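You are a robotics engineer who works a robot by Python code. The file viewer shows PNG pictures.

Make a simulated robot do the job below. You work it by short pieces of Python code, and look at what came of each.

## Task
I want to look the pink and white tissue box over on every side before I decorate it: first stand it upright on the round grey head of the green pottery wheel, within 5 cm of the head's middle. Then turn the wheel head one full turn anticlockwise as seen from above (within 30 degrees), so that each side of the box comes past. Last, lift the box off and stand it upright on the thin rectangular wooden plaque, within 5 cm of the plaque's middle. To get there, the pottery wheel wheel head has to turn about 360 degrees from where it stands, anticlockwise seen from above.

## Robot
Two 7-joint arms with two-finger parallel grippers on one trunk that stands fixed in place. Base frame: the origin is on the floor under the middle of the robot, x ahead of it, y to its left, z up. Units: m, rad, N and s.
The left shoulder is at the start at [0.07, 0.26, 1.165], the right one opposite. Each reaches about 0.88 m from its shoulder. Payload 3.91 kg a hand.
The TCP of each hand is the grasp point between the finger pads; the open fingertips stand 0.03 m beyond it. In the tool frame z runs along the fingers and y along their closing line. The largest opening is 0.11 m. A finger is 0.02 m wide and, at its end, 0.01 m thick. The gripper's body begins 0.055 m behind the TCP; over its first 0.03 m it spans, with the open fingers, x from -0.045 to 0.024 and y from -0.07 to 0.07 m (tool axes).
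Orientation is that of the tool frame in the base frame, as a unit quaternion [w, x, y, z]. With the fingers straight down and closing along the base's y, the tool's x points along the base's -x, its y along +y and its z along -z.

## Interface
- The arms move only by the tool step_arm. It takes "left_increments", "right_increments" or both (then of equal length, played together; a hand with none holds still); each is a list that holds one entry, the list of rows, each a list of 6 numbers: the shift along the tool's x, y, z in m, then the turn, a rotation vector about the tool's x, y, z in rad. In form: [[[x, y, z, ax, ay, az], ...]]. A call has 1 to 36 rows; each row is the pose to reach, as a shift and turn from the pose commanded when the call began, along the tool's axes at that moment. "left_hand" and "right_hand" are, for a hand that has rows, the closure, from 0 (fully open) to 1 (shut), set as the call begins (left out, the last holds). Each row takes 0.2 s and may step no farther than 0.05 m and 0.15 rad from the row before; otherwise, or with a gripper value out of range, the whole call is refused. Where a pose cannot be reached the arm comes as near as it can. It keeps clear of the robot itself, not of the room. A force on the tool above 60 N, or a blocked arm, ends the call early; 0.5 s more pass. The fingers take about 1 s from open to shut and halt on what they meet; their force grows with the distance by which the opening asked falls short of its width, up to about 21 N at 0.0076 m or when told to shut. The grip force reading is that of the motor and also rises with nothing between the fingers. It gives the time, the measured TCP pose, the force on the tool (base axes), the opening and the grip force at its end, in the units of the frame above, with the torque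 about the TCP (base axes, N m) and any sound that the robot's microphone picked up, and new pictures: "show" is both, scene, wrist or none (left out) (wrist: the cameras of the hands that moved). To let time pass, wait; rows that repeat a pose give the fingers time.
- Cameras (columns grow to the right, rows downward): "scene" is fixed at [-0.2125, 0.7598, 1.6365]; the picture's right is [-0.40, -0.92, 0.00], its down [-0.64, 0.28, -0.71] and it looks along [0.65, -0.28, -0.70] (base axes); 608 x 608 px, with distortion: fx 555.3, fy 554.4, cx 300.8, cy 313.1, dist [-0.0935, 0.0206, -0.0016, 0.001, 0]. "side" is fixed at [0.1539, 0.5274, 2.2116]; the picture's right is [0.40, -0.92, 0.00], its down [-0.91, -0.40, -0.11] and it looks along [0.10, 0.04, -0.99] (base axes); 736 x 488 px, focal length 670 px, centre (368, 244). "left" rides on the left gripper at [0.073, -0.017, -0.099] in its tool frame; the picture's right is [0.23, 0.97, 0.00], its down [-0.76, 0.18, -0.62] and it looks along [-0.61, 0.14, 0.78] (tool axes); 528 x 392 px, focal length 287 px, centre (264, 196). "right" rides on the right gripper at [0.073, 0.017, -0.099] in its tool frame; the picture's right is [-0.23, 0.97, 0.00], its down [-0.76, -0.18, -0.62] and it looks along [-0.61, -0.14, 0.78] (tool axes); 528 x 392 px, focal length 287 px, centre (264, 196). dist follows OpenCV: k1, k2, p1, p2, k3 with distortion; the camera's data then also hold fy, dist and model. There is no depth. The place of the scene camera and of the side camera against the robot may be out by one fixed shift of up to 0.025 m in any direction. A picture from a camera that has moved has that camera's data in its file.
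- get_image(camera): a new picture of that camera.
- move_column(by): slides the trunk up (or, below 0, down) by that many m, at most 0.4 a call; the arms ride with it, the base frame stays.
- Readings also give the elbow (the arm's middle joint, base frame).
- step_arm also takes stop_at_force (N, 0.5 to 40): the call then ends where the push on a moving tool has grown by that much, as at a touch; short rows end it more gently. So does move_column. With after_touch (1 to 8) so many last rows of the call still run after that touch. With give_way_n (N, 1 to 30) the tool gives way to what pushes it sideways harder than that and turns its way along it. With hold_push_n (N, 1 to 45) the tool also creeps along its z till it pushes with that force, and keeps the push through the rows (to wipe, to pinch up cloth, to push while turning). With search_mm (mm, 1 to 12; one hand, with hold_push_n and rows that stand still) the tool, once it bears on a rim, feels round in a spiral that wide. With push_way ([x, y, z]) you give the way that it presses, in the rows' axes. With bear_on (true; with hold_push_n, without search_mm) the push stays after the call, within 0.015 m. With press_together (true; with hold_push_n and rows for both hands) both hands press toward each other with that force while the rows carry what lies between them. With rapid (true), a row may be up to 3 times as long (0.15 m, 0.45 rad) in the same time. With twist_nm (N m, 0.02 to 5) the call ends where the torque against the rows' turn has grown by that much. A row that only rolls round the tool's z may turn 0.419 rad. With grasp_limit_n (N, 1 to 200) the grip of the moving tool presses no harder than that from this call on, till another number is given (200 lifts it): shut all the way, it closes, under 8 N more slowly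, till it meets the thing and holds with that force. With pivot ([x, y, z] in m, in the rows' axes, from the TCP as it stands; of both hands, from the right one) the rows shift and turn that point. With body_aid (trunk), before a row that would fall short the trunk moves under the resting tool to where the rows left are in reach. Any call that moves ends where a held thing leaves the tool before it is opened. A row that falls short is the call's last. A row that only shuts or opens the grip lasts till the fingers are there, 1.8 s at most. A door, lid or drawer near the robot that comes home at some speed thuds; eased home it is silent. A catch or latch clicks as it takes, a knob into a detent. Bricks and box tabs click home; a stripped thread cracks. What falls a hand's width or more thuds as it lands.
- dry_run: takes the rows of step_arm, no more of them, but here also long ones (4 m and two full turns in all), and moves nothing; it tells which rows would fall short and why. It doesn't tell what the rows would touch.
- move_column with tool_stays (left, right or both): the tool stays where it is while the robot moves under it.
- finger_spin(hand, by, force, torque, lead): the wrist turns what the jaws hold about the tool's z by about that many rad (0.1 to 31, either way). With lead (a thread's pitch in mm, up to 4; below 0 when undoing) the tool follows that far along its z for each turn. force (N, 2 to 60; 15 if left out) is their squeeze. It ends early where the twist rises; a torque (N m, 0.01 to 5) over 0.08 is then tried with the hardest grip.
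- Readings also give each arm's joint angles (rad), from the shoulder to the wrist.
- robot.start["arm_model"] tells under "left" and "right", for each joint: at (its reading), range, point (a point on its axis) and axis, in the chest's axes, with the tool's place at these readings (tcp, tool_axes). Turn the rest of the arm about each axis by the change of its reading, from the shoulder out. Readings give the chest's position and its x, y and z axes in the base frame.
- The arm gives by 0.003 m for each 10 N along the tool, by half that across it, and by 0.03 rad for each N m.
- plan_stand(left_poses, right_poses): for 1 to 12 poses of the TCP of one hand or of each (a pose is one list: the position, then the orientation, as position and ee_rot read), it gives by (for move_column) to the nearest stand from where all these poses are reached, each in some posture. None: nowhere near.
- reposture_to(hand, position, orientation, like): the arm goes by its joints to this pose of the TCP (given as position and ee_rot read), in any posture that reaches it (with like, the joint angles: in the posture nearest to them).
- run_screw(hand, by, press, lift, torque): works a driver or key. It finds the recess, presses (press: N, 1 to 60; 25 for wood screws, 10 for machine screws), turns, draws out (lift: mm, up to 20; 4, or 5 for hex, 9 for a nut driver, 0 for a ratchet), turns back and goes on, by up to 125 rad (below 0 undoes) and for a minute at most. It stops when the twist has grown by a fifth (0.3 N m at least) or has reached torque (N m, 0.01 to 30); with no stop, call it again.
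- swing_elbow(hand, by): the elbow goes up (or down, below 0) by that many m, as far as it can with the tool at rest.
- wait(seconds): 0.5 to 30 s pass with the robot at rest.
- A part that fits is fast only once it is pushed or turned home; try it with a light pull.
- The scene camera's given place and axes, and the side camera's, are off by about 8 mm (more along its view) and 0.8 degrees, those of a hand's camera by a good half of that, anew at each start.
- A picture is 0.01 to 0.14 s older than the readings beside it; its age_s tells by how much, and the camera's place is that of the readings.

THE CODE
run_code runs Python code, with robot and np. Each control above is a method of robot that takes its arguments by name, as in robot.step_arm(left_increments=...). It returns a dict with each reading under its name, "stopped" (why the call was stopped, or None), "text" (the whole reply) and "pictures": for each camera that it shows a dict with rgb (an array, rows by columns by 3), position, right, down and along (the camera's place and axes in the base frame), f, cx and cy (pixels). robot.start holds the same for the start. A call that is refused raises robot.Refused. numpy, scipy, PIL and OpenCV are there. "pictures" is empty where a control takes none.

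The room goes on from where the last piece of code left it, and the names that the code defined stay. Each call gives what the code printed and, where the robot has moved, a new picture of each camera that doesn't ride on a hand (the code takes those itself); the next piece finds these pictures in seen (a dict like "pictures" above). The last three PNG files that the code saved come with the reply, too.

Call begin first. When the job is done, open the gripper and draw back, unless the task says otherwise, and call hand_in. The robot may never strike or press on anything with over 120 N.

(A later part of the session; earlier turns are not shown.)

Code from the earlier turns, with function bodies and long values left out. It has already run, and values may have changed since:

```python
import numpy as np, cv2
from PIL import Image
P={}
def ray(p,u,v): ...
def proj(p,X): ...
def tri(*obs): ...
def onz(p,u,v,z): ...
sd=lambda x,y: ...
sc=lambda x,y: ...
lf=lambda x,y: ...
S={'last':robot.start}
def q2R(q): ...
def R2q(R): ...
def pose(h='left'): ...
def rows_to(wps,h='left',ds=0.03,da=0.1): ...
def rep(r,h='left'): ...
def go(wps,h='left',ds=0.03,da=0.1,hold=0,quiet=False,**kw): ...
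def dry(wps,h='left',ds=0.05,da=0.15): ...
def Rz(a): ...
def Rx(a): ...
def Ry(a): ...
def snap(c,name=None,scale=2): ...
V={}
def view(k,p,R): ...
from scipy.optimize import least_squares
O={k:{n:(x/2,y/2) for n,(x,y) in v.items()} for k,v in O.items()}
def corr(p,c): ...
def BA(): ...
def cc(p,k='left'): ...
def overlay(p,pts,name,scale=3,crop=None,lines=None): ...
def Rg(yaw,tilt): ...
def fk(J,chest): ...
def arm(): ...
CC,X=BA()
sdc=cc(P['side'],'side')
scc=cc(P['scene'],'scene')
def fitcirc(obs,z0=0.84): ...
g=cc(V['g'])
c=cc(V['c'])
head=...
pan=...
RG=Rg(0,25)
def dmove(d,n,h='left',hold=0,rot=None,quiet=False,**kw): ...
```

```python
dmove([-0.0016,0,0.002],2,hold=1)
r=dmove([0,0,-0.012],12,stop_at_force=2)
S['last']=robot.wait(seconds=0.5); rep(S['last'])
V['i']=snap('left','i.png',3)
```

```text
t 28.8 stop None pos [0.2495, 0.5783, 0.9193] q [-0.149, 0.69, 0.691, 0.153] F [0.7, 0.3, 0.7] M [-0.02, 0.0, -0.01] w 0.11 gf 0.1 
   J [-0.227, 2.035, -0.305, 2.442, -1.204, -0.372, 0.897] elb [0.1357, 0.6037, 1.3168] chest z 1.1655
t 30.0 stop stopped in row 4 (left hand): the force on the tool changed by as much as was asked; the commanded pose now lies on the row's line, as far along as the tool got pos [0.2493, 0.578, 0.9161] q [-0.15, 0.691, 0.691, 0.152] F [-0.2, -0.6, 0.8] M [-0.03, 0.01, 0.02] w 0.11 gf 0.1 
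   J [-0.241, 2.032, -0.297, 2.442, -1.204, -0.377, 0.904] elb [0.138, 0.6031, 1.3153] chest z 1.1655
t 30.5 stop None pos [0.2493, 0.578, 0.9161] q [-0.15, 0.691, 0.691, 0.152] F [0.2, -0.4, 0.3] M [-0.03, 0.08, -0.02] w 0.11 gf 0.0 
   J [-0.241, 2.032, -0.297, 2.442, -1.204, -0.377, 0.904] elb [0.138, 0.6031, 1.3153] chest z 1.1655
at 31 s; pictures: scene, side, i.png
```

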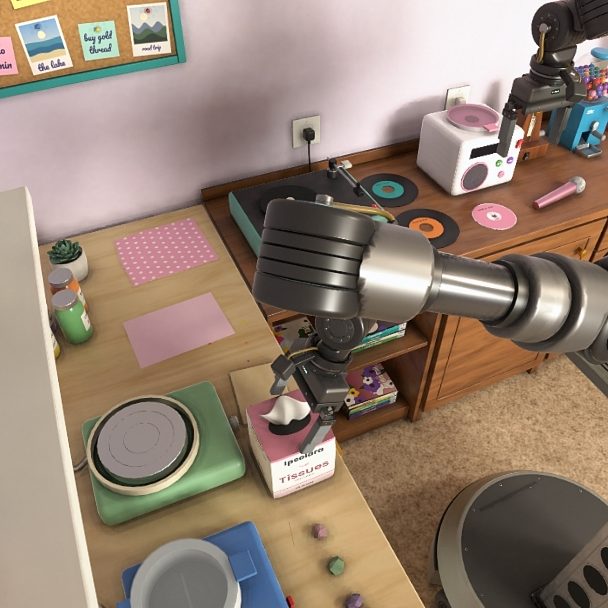

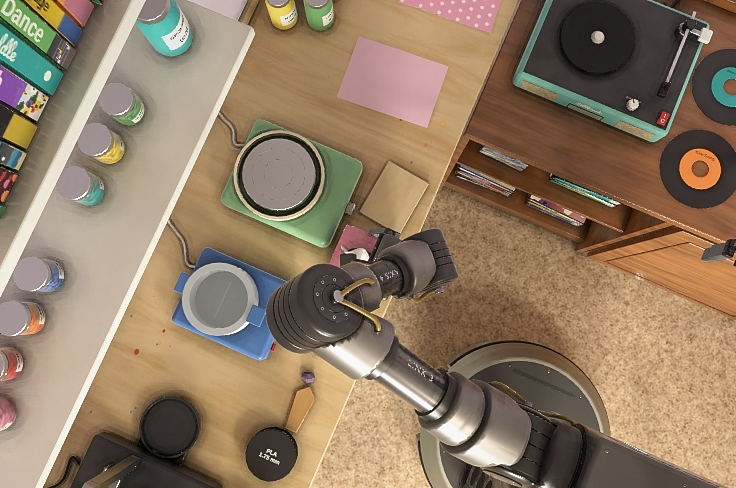

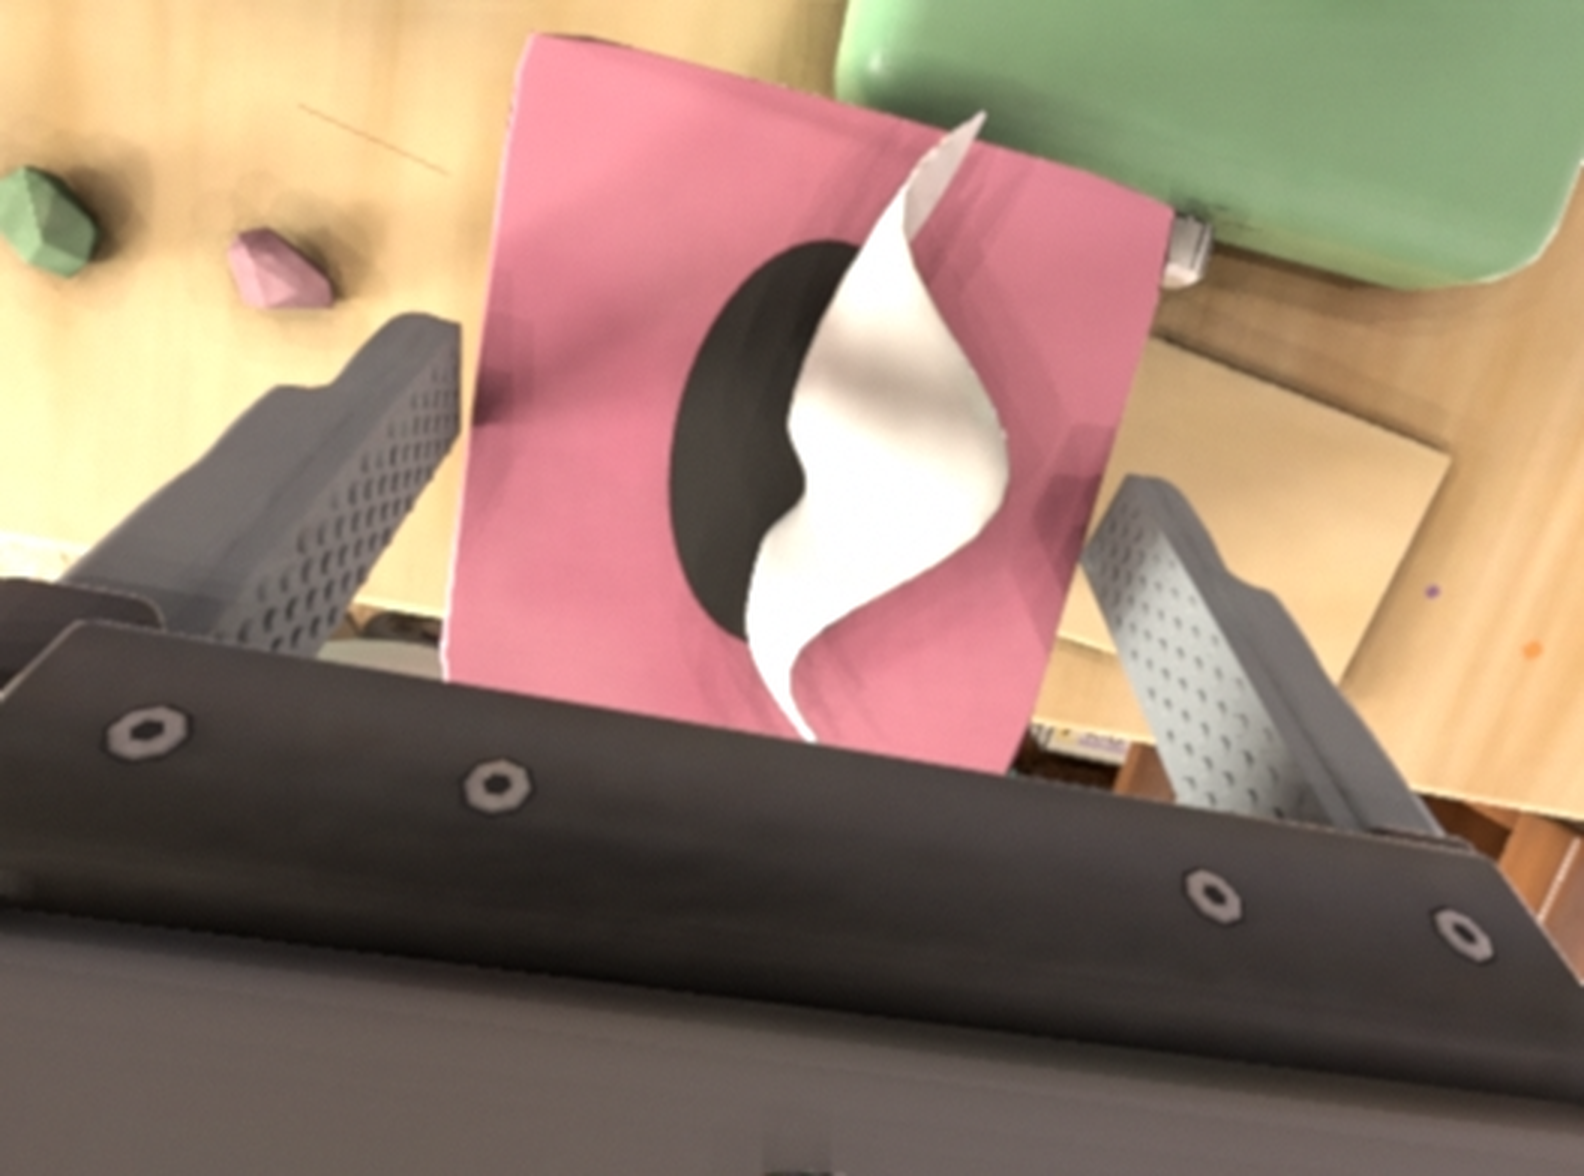

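```python
dmove([0,0,-0.002],4,hold=1)
S['last']=robot.wait(seconds=2); rep(S['last'])
V['i']=snap('left','i.png',3)
```

```text
t 31.6 stop None pos [0.2484, 0.5805, 0.9154] q [-0.151, 0.69, 0.691, 0.152] F [0.2, -0.8, 3.5] M [0.01, 0.2, 0.04] w 0.11 gf 0.1 
   J [-0.239, 2.028, -0.3, 2.435, -1.206, -0.375, 0.895] elb [0.1348, 0.6039, 1.3119] chest z 1.165
t 33.6 stop None pos [0.2484, 0.5805, 0.9153] q [-0.151, 0.69, 0.691, 0.152] F [-0.1, -0.8, 2.9] M [0.03, 0.18, 0.03] w 0.11 gf 0.1 
   J [-0.239, 2.028, -0.3, 2.435, -1.206, -0.377, 0.895] elb [0.1343, 0.6024, 1.3128] chest z 1.165
at 34 s; pictures: scene, side, i.png
```

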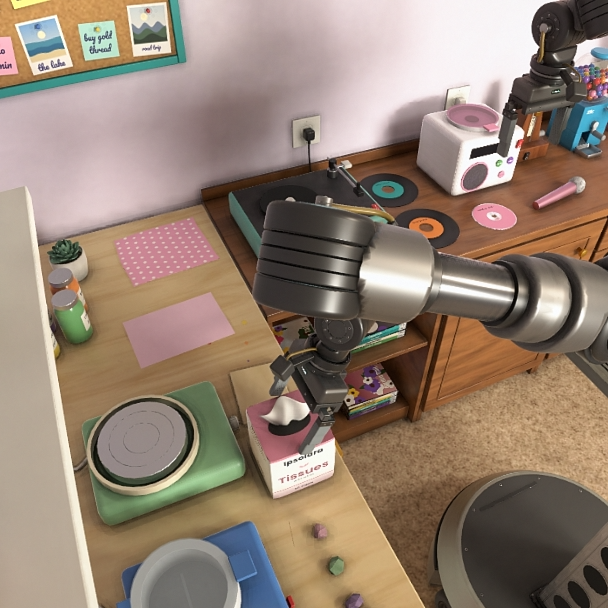

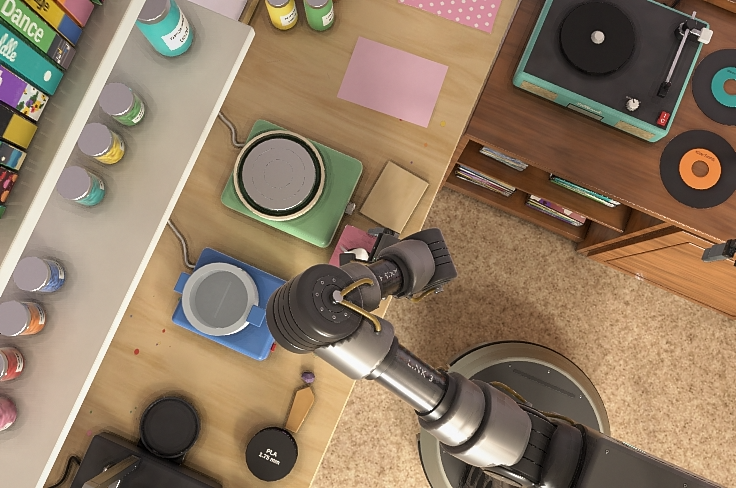

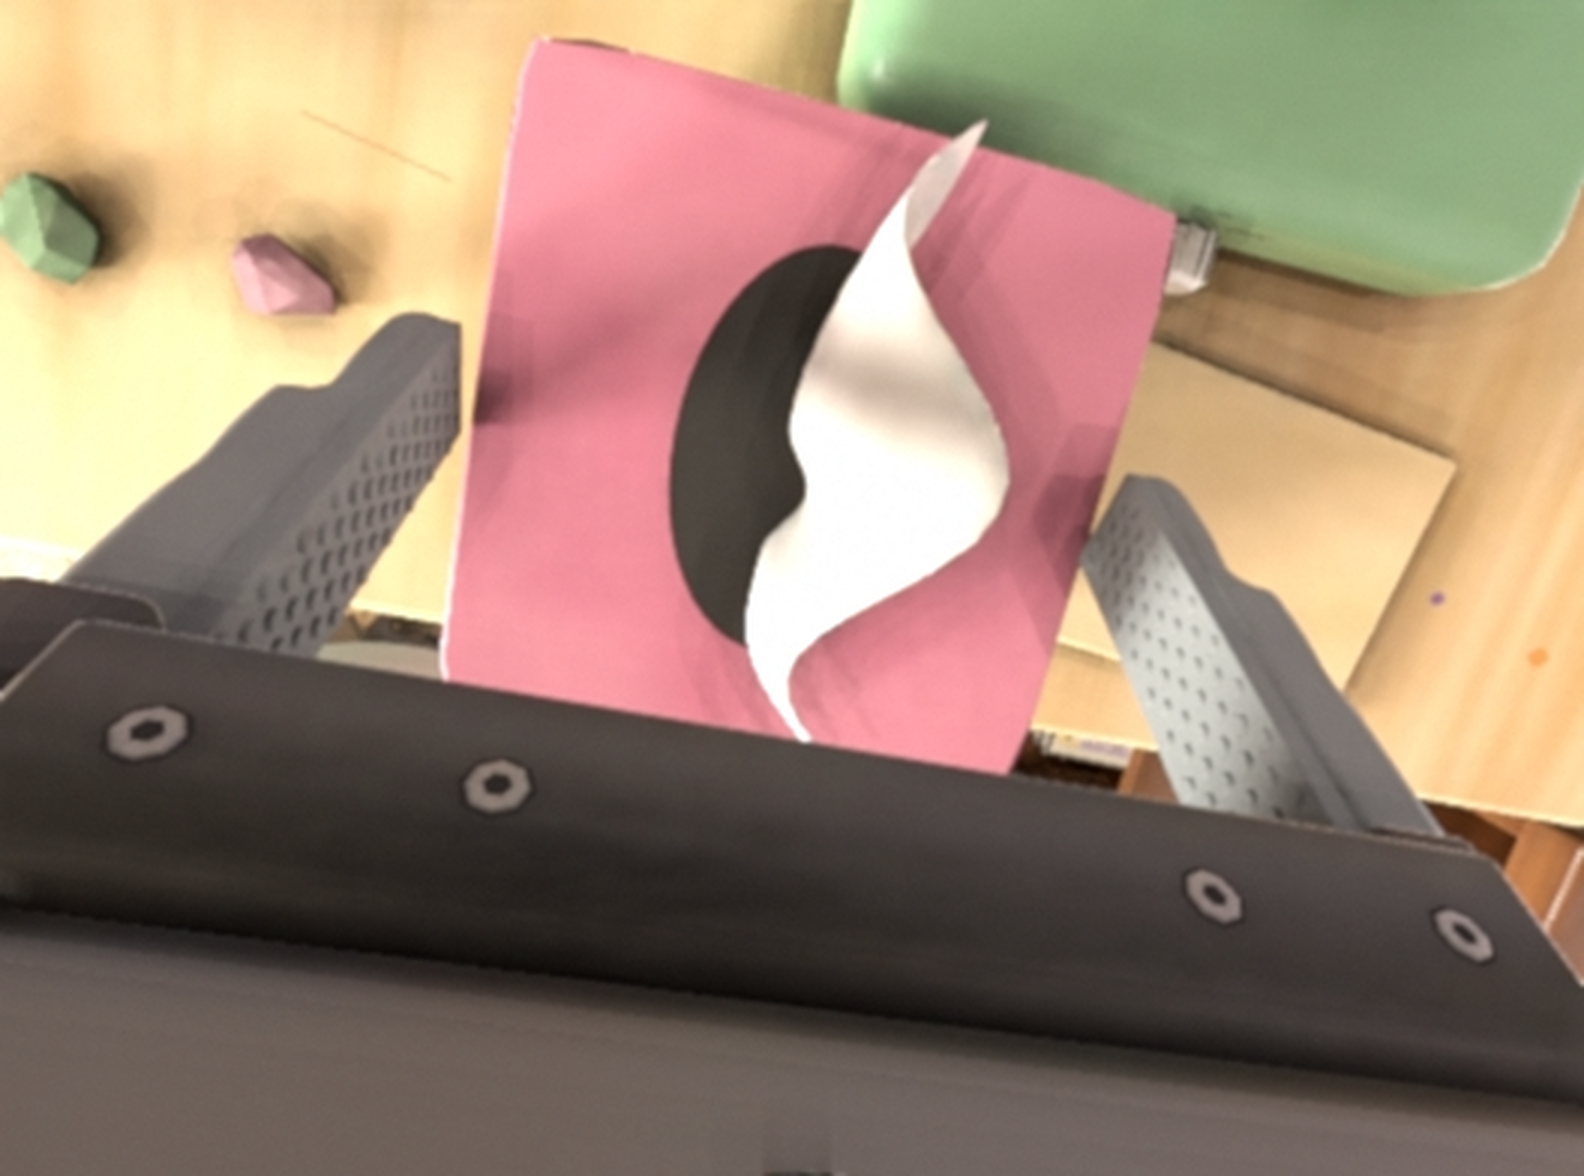

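```python
V['i2']=V['i']
dmove([0,0.01,0.075],6,hold=1)
cal=[]
for c in (0,0.33,0.66,1.0):
    r=robot.step_arm(left_increments=[[[0]*6]*5],left_hand=c); S['last']=r
    p=snap('left'); cal.append((r['left_gripper_width'],p['rgb'])); print(c,r['left_gripper_width'],r['left_gripper_force'])
ims=[cv2.resize(im[90:220,130:400],None,fx=4,fy=4,interpolation=cv2.INTER_CUBIC) for w,im in cal]
Image.fromarray(np.vstack(ims[:2])).save('cal1.png');Image.fromarray(np.vstack(ims[2:])).save('cal2.png')
```

```text
t 35.2 stop None pos [0.2477, 0.5891, 0.9898] q [-0.149, 0.69, 0.692, 0.154] F [0.6, 0.1, 0.8] M [0.02, 0.03, -0.02] w 0.11 gf 0.0 
   J [0.04, 2.18, -0.393, 2.447, -1.199, -0.155, 0.794] elb [0.0881, 0.5768, 1.3742] chest z 1.165
0 0.11 0.2
0.33 0.0741 0.1
0.66 0.0369 0.1
1.0 0.0002 17.3
at 41 s; pictures: scene, side, cal1.png, cal2.png
```

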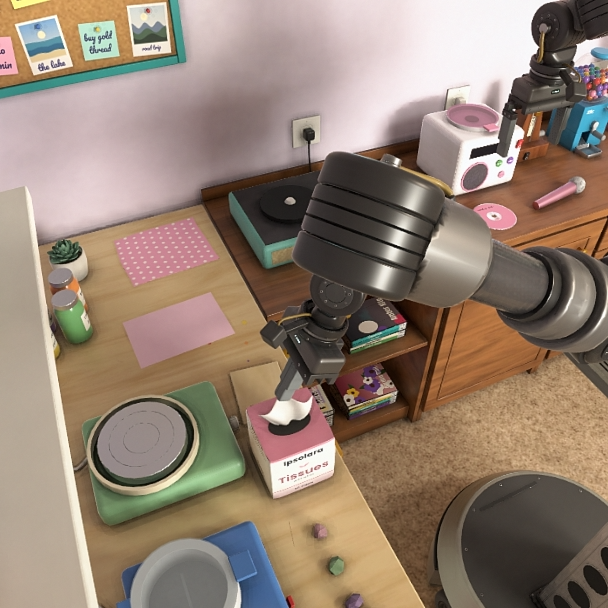

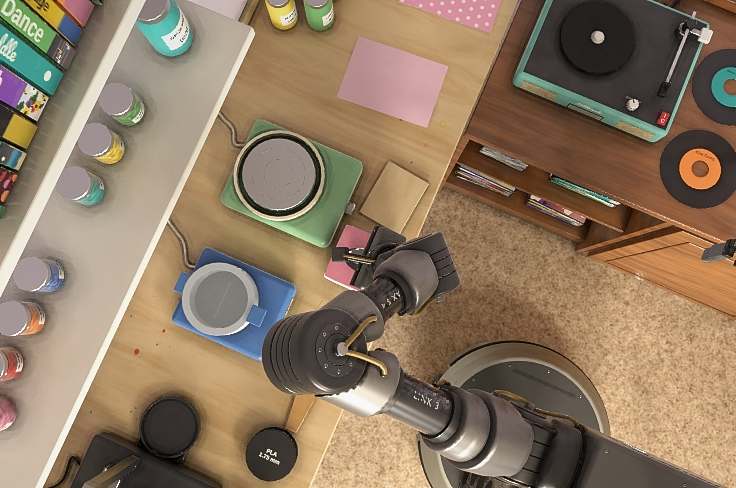

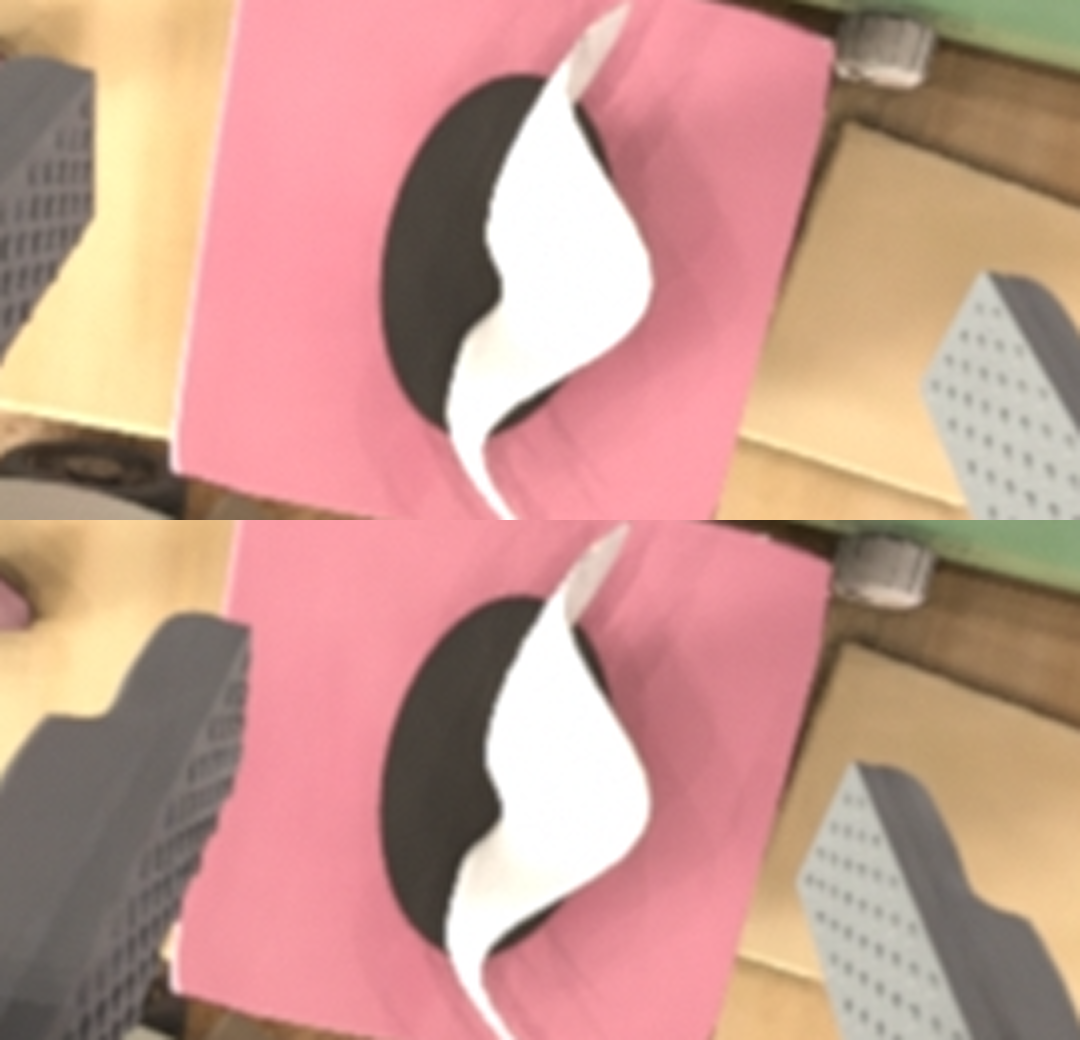

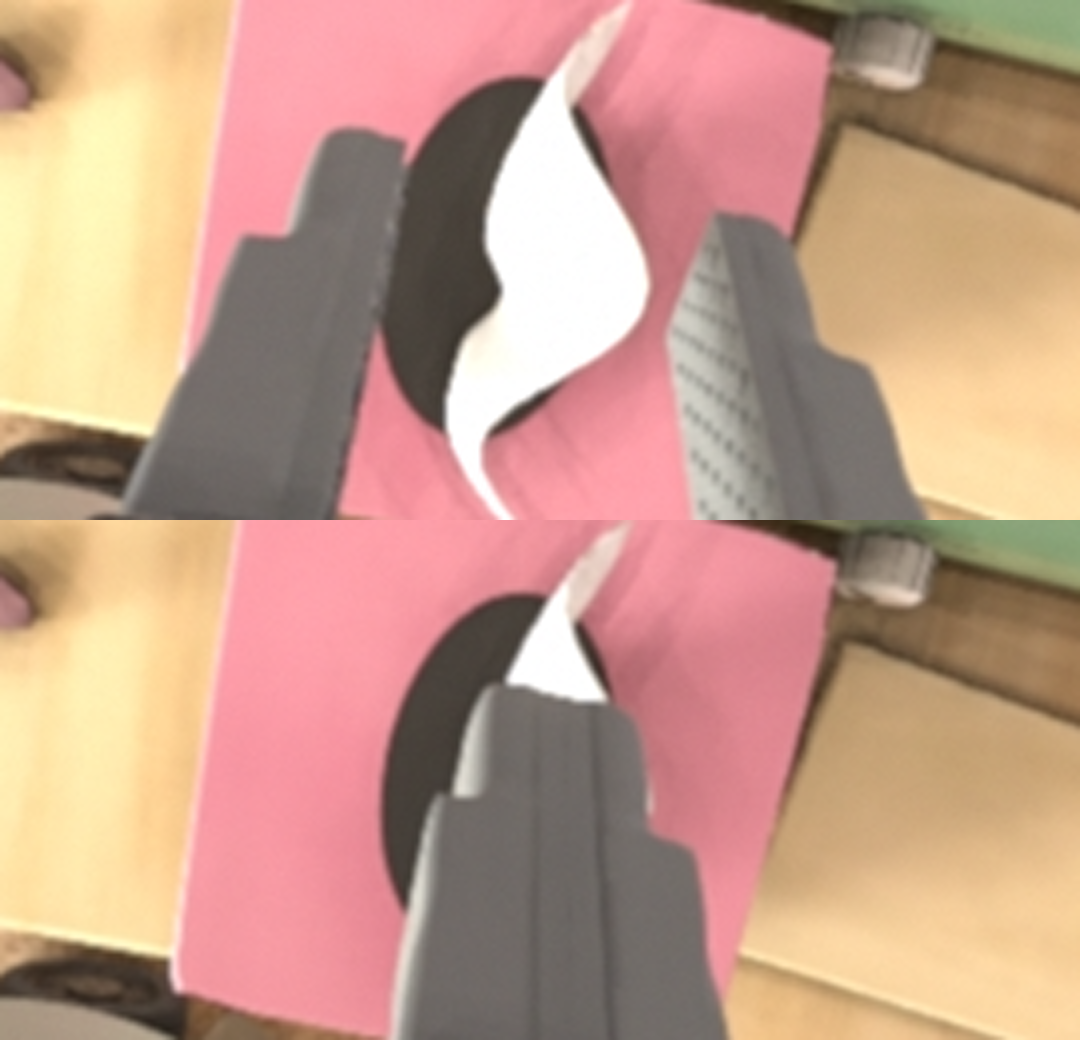

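```python
t,R=pose(); p=cc(snap('left'))
def ontool(p,t,R,u,v,z=0.03):
    o,d=ray(p,u,v); o=R.T@(o-t); d=R.T@d; return o+d*(z-o[2])/d[2]
for w,a,b in [(0.11,(94,72),(987,272)),(0.11,(95,213),(921,387)),(0.0741,(250,107),(856,242)),(0.0741,(238,245),(797,363)),(0.0369,(405,142),(718,213))]:
    A=ontool(p,t,R,130+a[0]/4,90+a[1]/4);B=ontool(p,t,R,130+b[0]/4,90+b[1]/4);print(w,A,B,B[1]-A[1])
def rect(p,z,cx,cy,half,res=0.0002):
    xs=np.arange(cx-half,cx+half,res)+res/2; ys=np.arange(cy+half,cy-half,-res)-res/2
    G=np.stack([*np.meshgrid(xs,ys),np.full((len(ys),len(xs)),z)],-1).reshape(-1,3)
    Xc=G-np.array(p['position']); c=np.stack([Xc@p['right'],Xc@p['down'],Xc@p['along']],1)
    x=c[:,0]/c[:,2];y=c[:,1]/c[:,2]
    if 'dist' in p:
        k1,k2,p1,p2,k3=p['dist'];r2=x*x+y*y;f=1+k1*r2+k2*r2**2
        x,y=x*f+2*p1*x*y+p2*(r2+2*x*x),y*f+p1*(r2+2*y*y)+2*p2*x*y
    u=(x*p['f']+p['cx']-.5).reshape(len(ys),-1).astype(np.float32);v=(y*p.get('fy',p['f'])+p['cy']-.5).reshape(len(ys),-1).astype(np.float32)
    return cv2.remap(p['rgb'],u,v,cv2.INTER_CUBIC)
V['j']=snap('left')
ims=[]
for k in 'acdj':
    im=rect(cc(V[k]),0.884,0.251,0.590,0.07).copy()
    cv2.rectangle(im,(75,75),(625,625),(0,0,255),1); ims.append(im)
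Image.fromarray(np.vstack([np.hstack(ims[:2]),np.hstack(ims[2:])])).save('rect.png')
```

```text
0.11 [ 0.0093 -0.0565  0.03  ] [0.0092 0.0553 0.03  ] 0.1118669207729818
0.11 [-0.0093 -0.0564  0.03  ] [-0.0098  0.0552  0.03  ] 0.11163110767530848
0.0741 [ 0.0093 -0.0388  0.03  ] [0.0093 0.0372 0.03  ] 0.07598480724992879
0.0741 [-0.0097 -0.0387  0.03  ] [-0.0101  0.037   0.03  ] 0.07572783174126896
0.0369 [ 0.0092 -0.0204  0.03  ] [0.0091 0.019  0.03  ] 0.039358429922571485
at 41 s; pictures: rect.png
```

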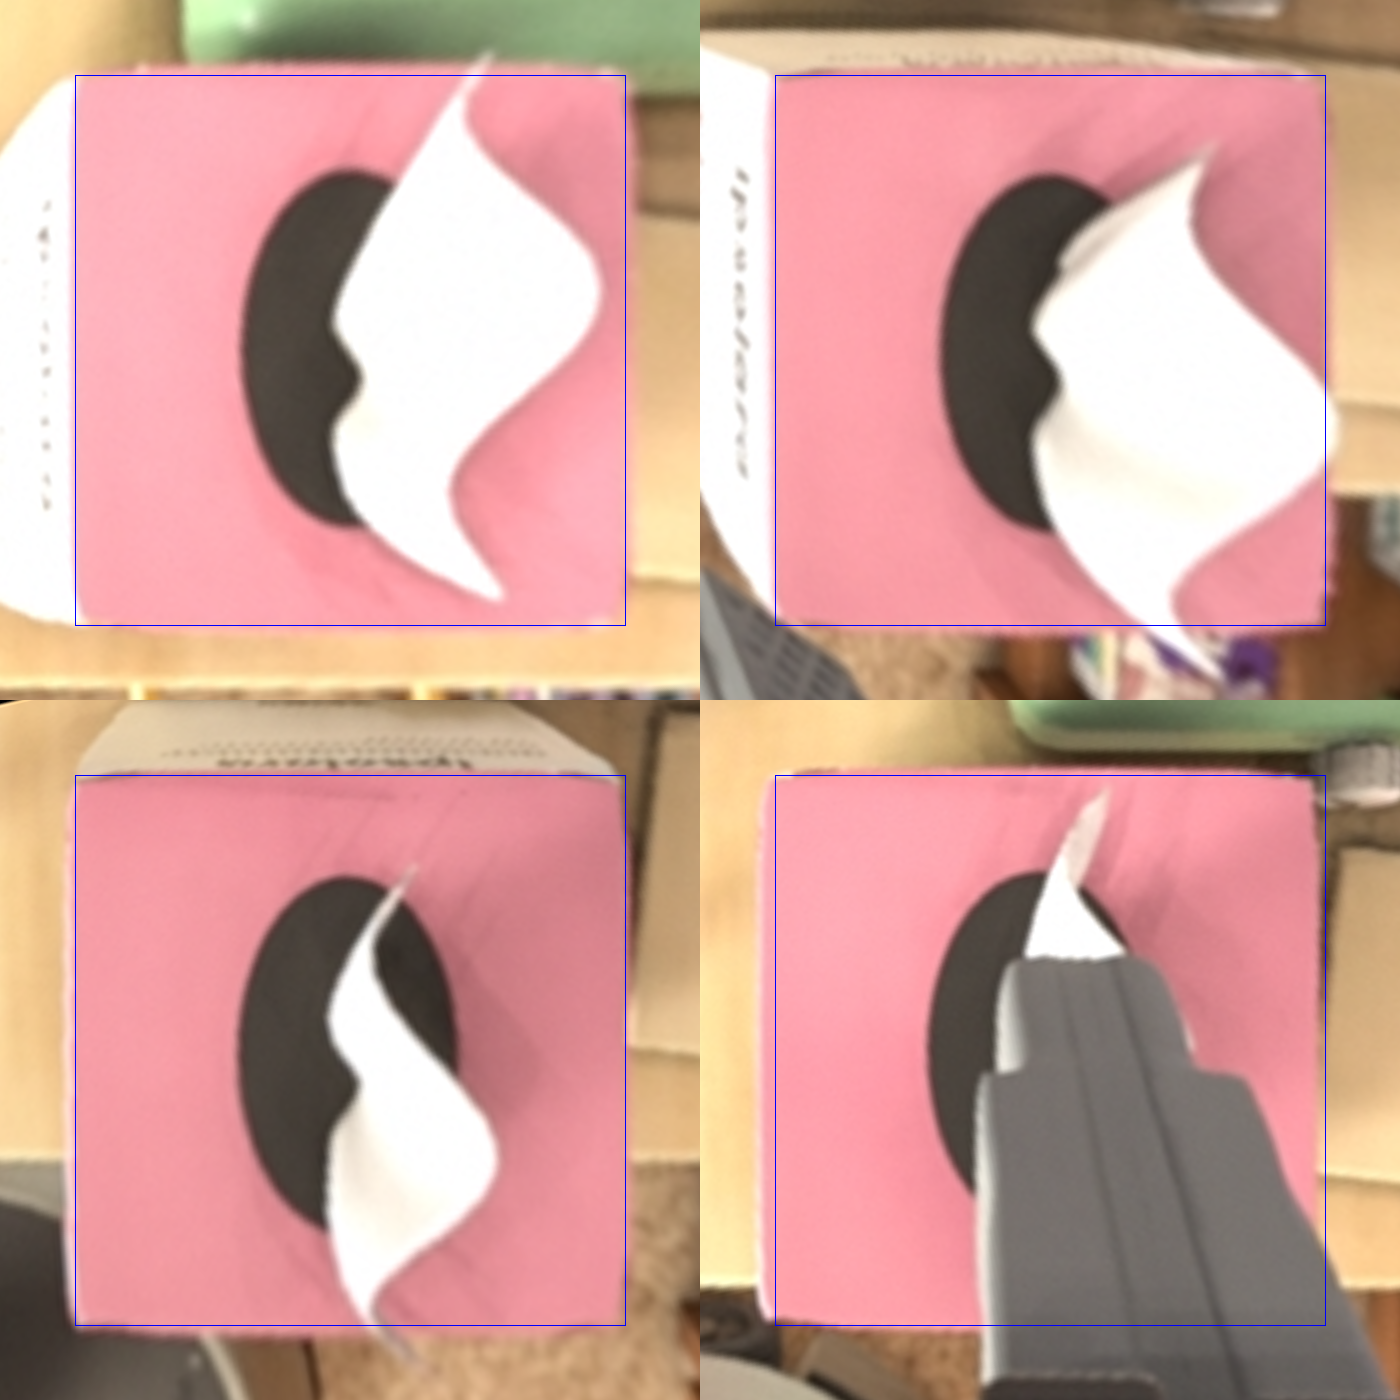

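```python
r=robot.step_arm(left_increments=[[[0]*6]*6],left_hand=0); S['last']=r
RS=Ry(-3)@Rg(0,25)
print(RS@[0,-0.055,0.03],RS@[0,0.055,0.03])
go([([0.2440,0.580,0.925],RS)],ds=0.01,hold=2)
r=dmove([0,0,-0.014],14,stop_at_force=2)
S['last']=robot.wait(seconds=1); rep(S['last'])
V['i']=snap('left','i.png',3)
```

```text
[-0.0535  0.0127 -0.03  ] [ 0.0563  0.0127 -0.0243]
t 45.4 stop None pos [0.2461, 0.5793, 0.9251] q [-0.136, 0.686, 0.694, 0.171] F [-0.4, 0.6, -0.8] M [-0.01, 0.01, 0.02] w 0.1099 gf 0.0 
   J [-0.122, 2.028, -0.38, 2.475, -1.208, -0.405, 0.901] elb [0.1185, 0.607, 1.3129] chest z 1.1654
t 48.8 stop stopped in row 14 (left hand): the force on the tool changed by as much as was asked; the commanded pose now lies on the row's line, as far along as the tool got pos [0.2454, 0.5814, 0.9124] q [-0.136, 0.686, 0.694, 0.172] F [-0.1, -0.5, 0.9] M [-0.01, -0.01, -0.04] w 0.1099 gf 0.0 
   J [-0.155, 1.995, -0.375, 2.459, -1.211, -0.443, 0.899] elb [0.1206, 0.6064, 1.3058] chest z 1.1654
t 49.8 stop None pos [0.2461, 0.58, 0.9144] q [-0.136, 0.686, 0.694, 0.172] F [-1.0, 0.2, 2.1] M [0.01, -0.03, -0.04] w 0.1099 gf 0.0 
   J [-0.161, 1.995, -0.367, 2.463, -1.213, -0.442, 0.904] elb [0.1236, 0.6089, 1.3044] chest z 1.1654
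at 50 s; pictures: scene, side, i.png
```

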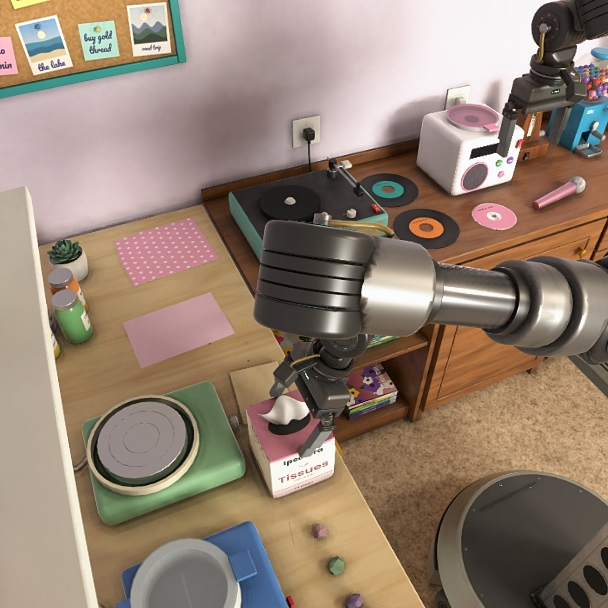

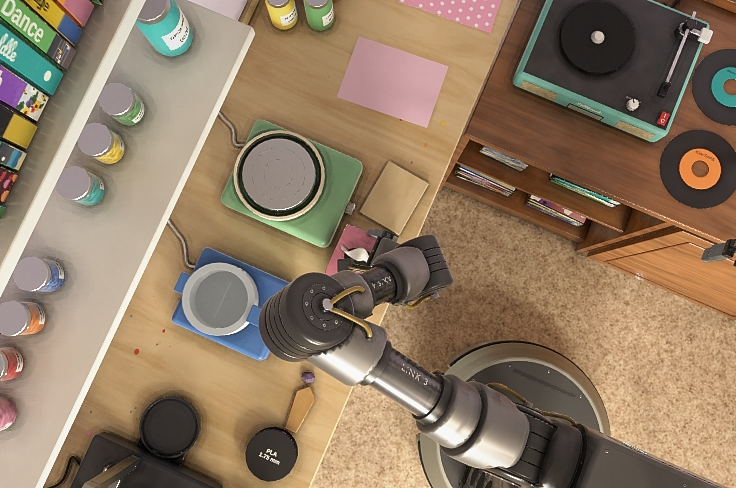

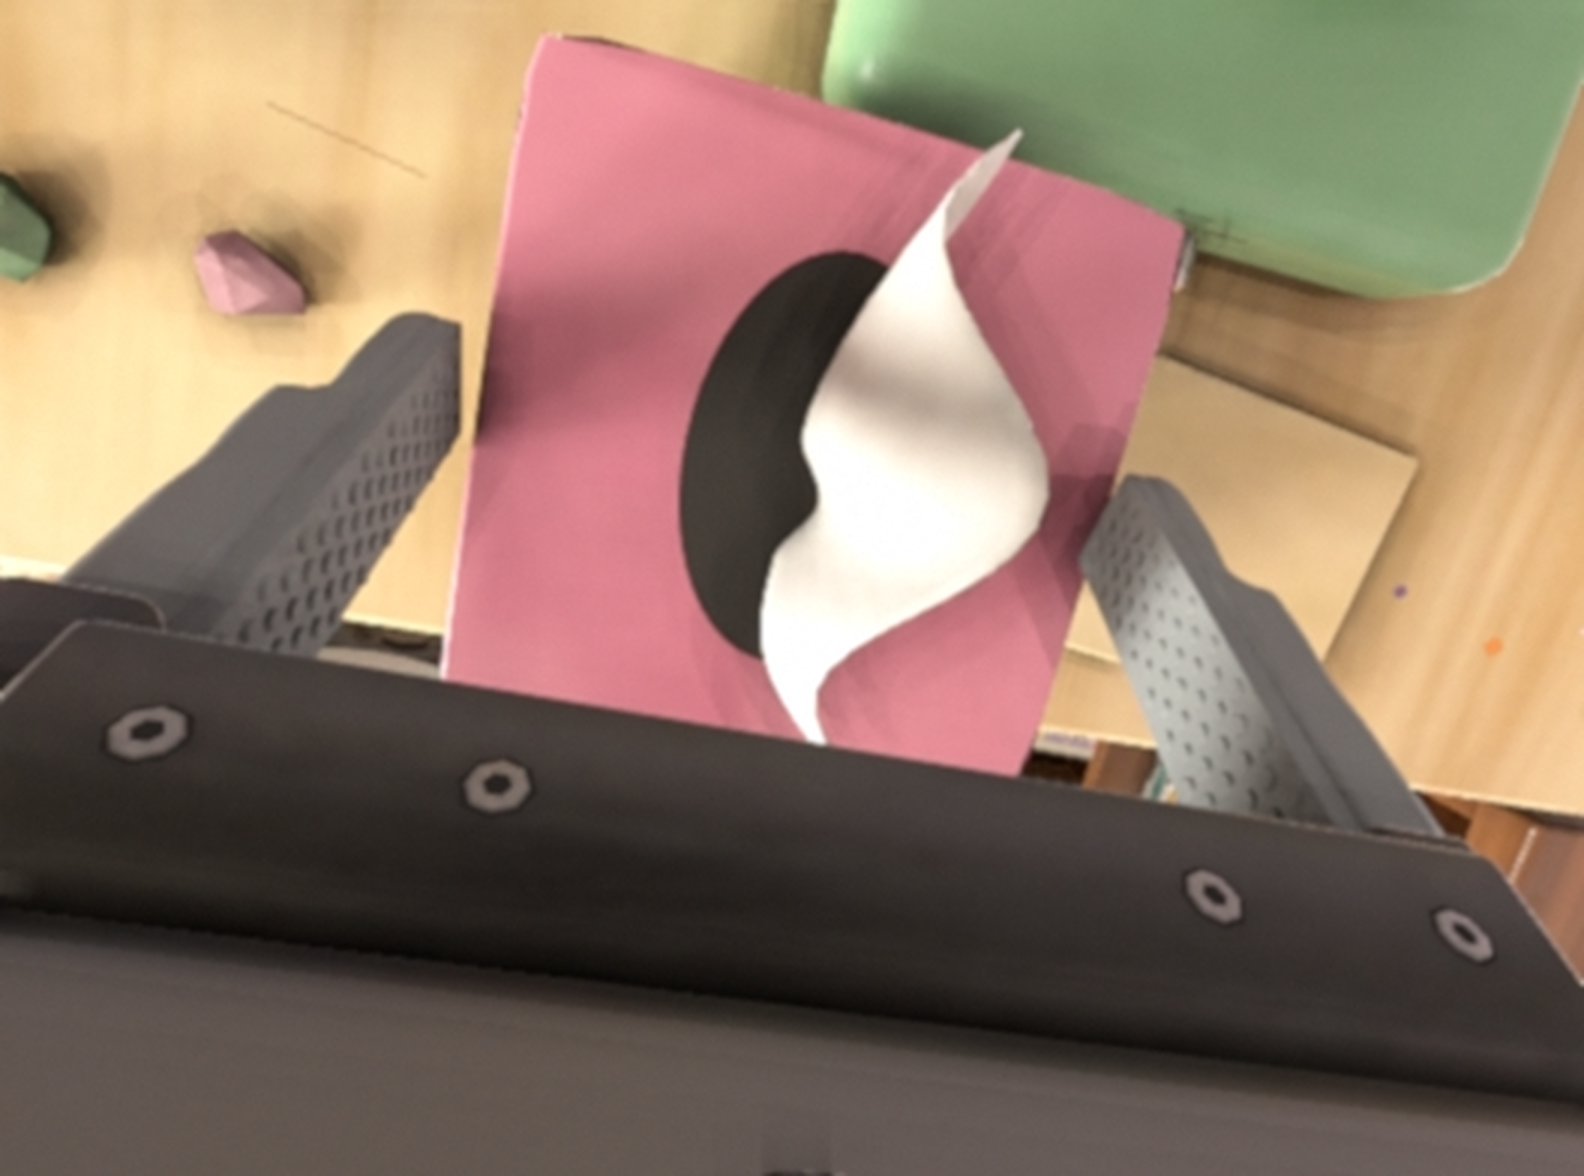

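```python
dmove([0,0,0.0015],2,hold=1)
dmove([0.004,0,0],6,hold=1)
S['last']=robot.wait(seconds=1); rep(S['last'])
V['i']=snap('left','i1.png',3)
r=dmove([0,0,-0.006],8,stop_at_force=3)
S['last']=robot.wait(seconds=1); rep(S['last'])
V['i']=snap('left','i2.png',3)
```

```text
t 50.4 stop None pos [0.2457, 0.5799, 0.9145] q [-0.136, 0.686, 0.694, 0.171] F [0.4, 0.5, 0.2] M [-0.01, -0.03, 0.0] w 0.1099 gf 0.0 
   J [-0.161, 1.998, -0.367, 2.463, -1.215, -0.438, 0.904] elb [0.1244, 0.6076, 1.3072] chest z 1.1654
t 51.9 stop None pos [0.249, 0.5813, 0.9144] q [-0.137, 0.686, 0.694, 0.172] F [0.1, 0.7, 0.0] M [0.01, 0.01, 0.0] w 0.1099 gf 0.1 
   J [-0.208, 2.046, -0.367, 2.452, -1.145, -0.436, 0.897] elb [0.1335, 0.6041, 1.3189] chest z 1.1646
t 52.9 stop None pos [0.249, 0.5813, 0.9142] q [-0.136, 0.686, 0.694, 0.171] F [0.1, 0.0, -0.5] M [-0.05, -0.02, 0.0] w 0.1099 gf 0.1 
   J [-0.208, 2.044, -0.367, 2.452, -1.145, -0.436, 0.897] elb [0.1335, 0.6041, 1.3189] chest z 1.1647
t 54.3 stop stopped in row 4 (left hand): the force on the tool changed by as much as was asked; the commanded pose now lies on the row's line, as far along as the tool got pos [0.2484, 0.5799, 0.9131] q [-0.136, 0.686, 0.694, 0.172] F [-0.4, -0.3, 1.8] M [0.04, -0.05, -0.03] w 0.1099 gf 0.0 
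   J [-0.218, 2.04, -0.358, 2.454, -1.147, -0.442, 0.902] elb [0.1324, 0.6024, 1.3156] chest z 1.1647
t 55.3 stop None pos [0.2483, 0.5799, 0.9131] q [-0.136, 0.686, 0.694, 0.171] F [-0.1, 0.9, 1.2] M [-0.03, -0.01, 0.02] w 0.1099 gf 0.0 
   J [-0.218, 2.042, -0.358, 2.454, -1.147, -0.442, 0.902] elb [0.1324, 0.6024, 1.3156] chest z 1.1647
at 55 s; pictures: scene, side, i1.png, i2.png
```

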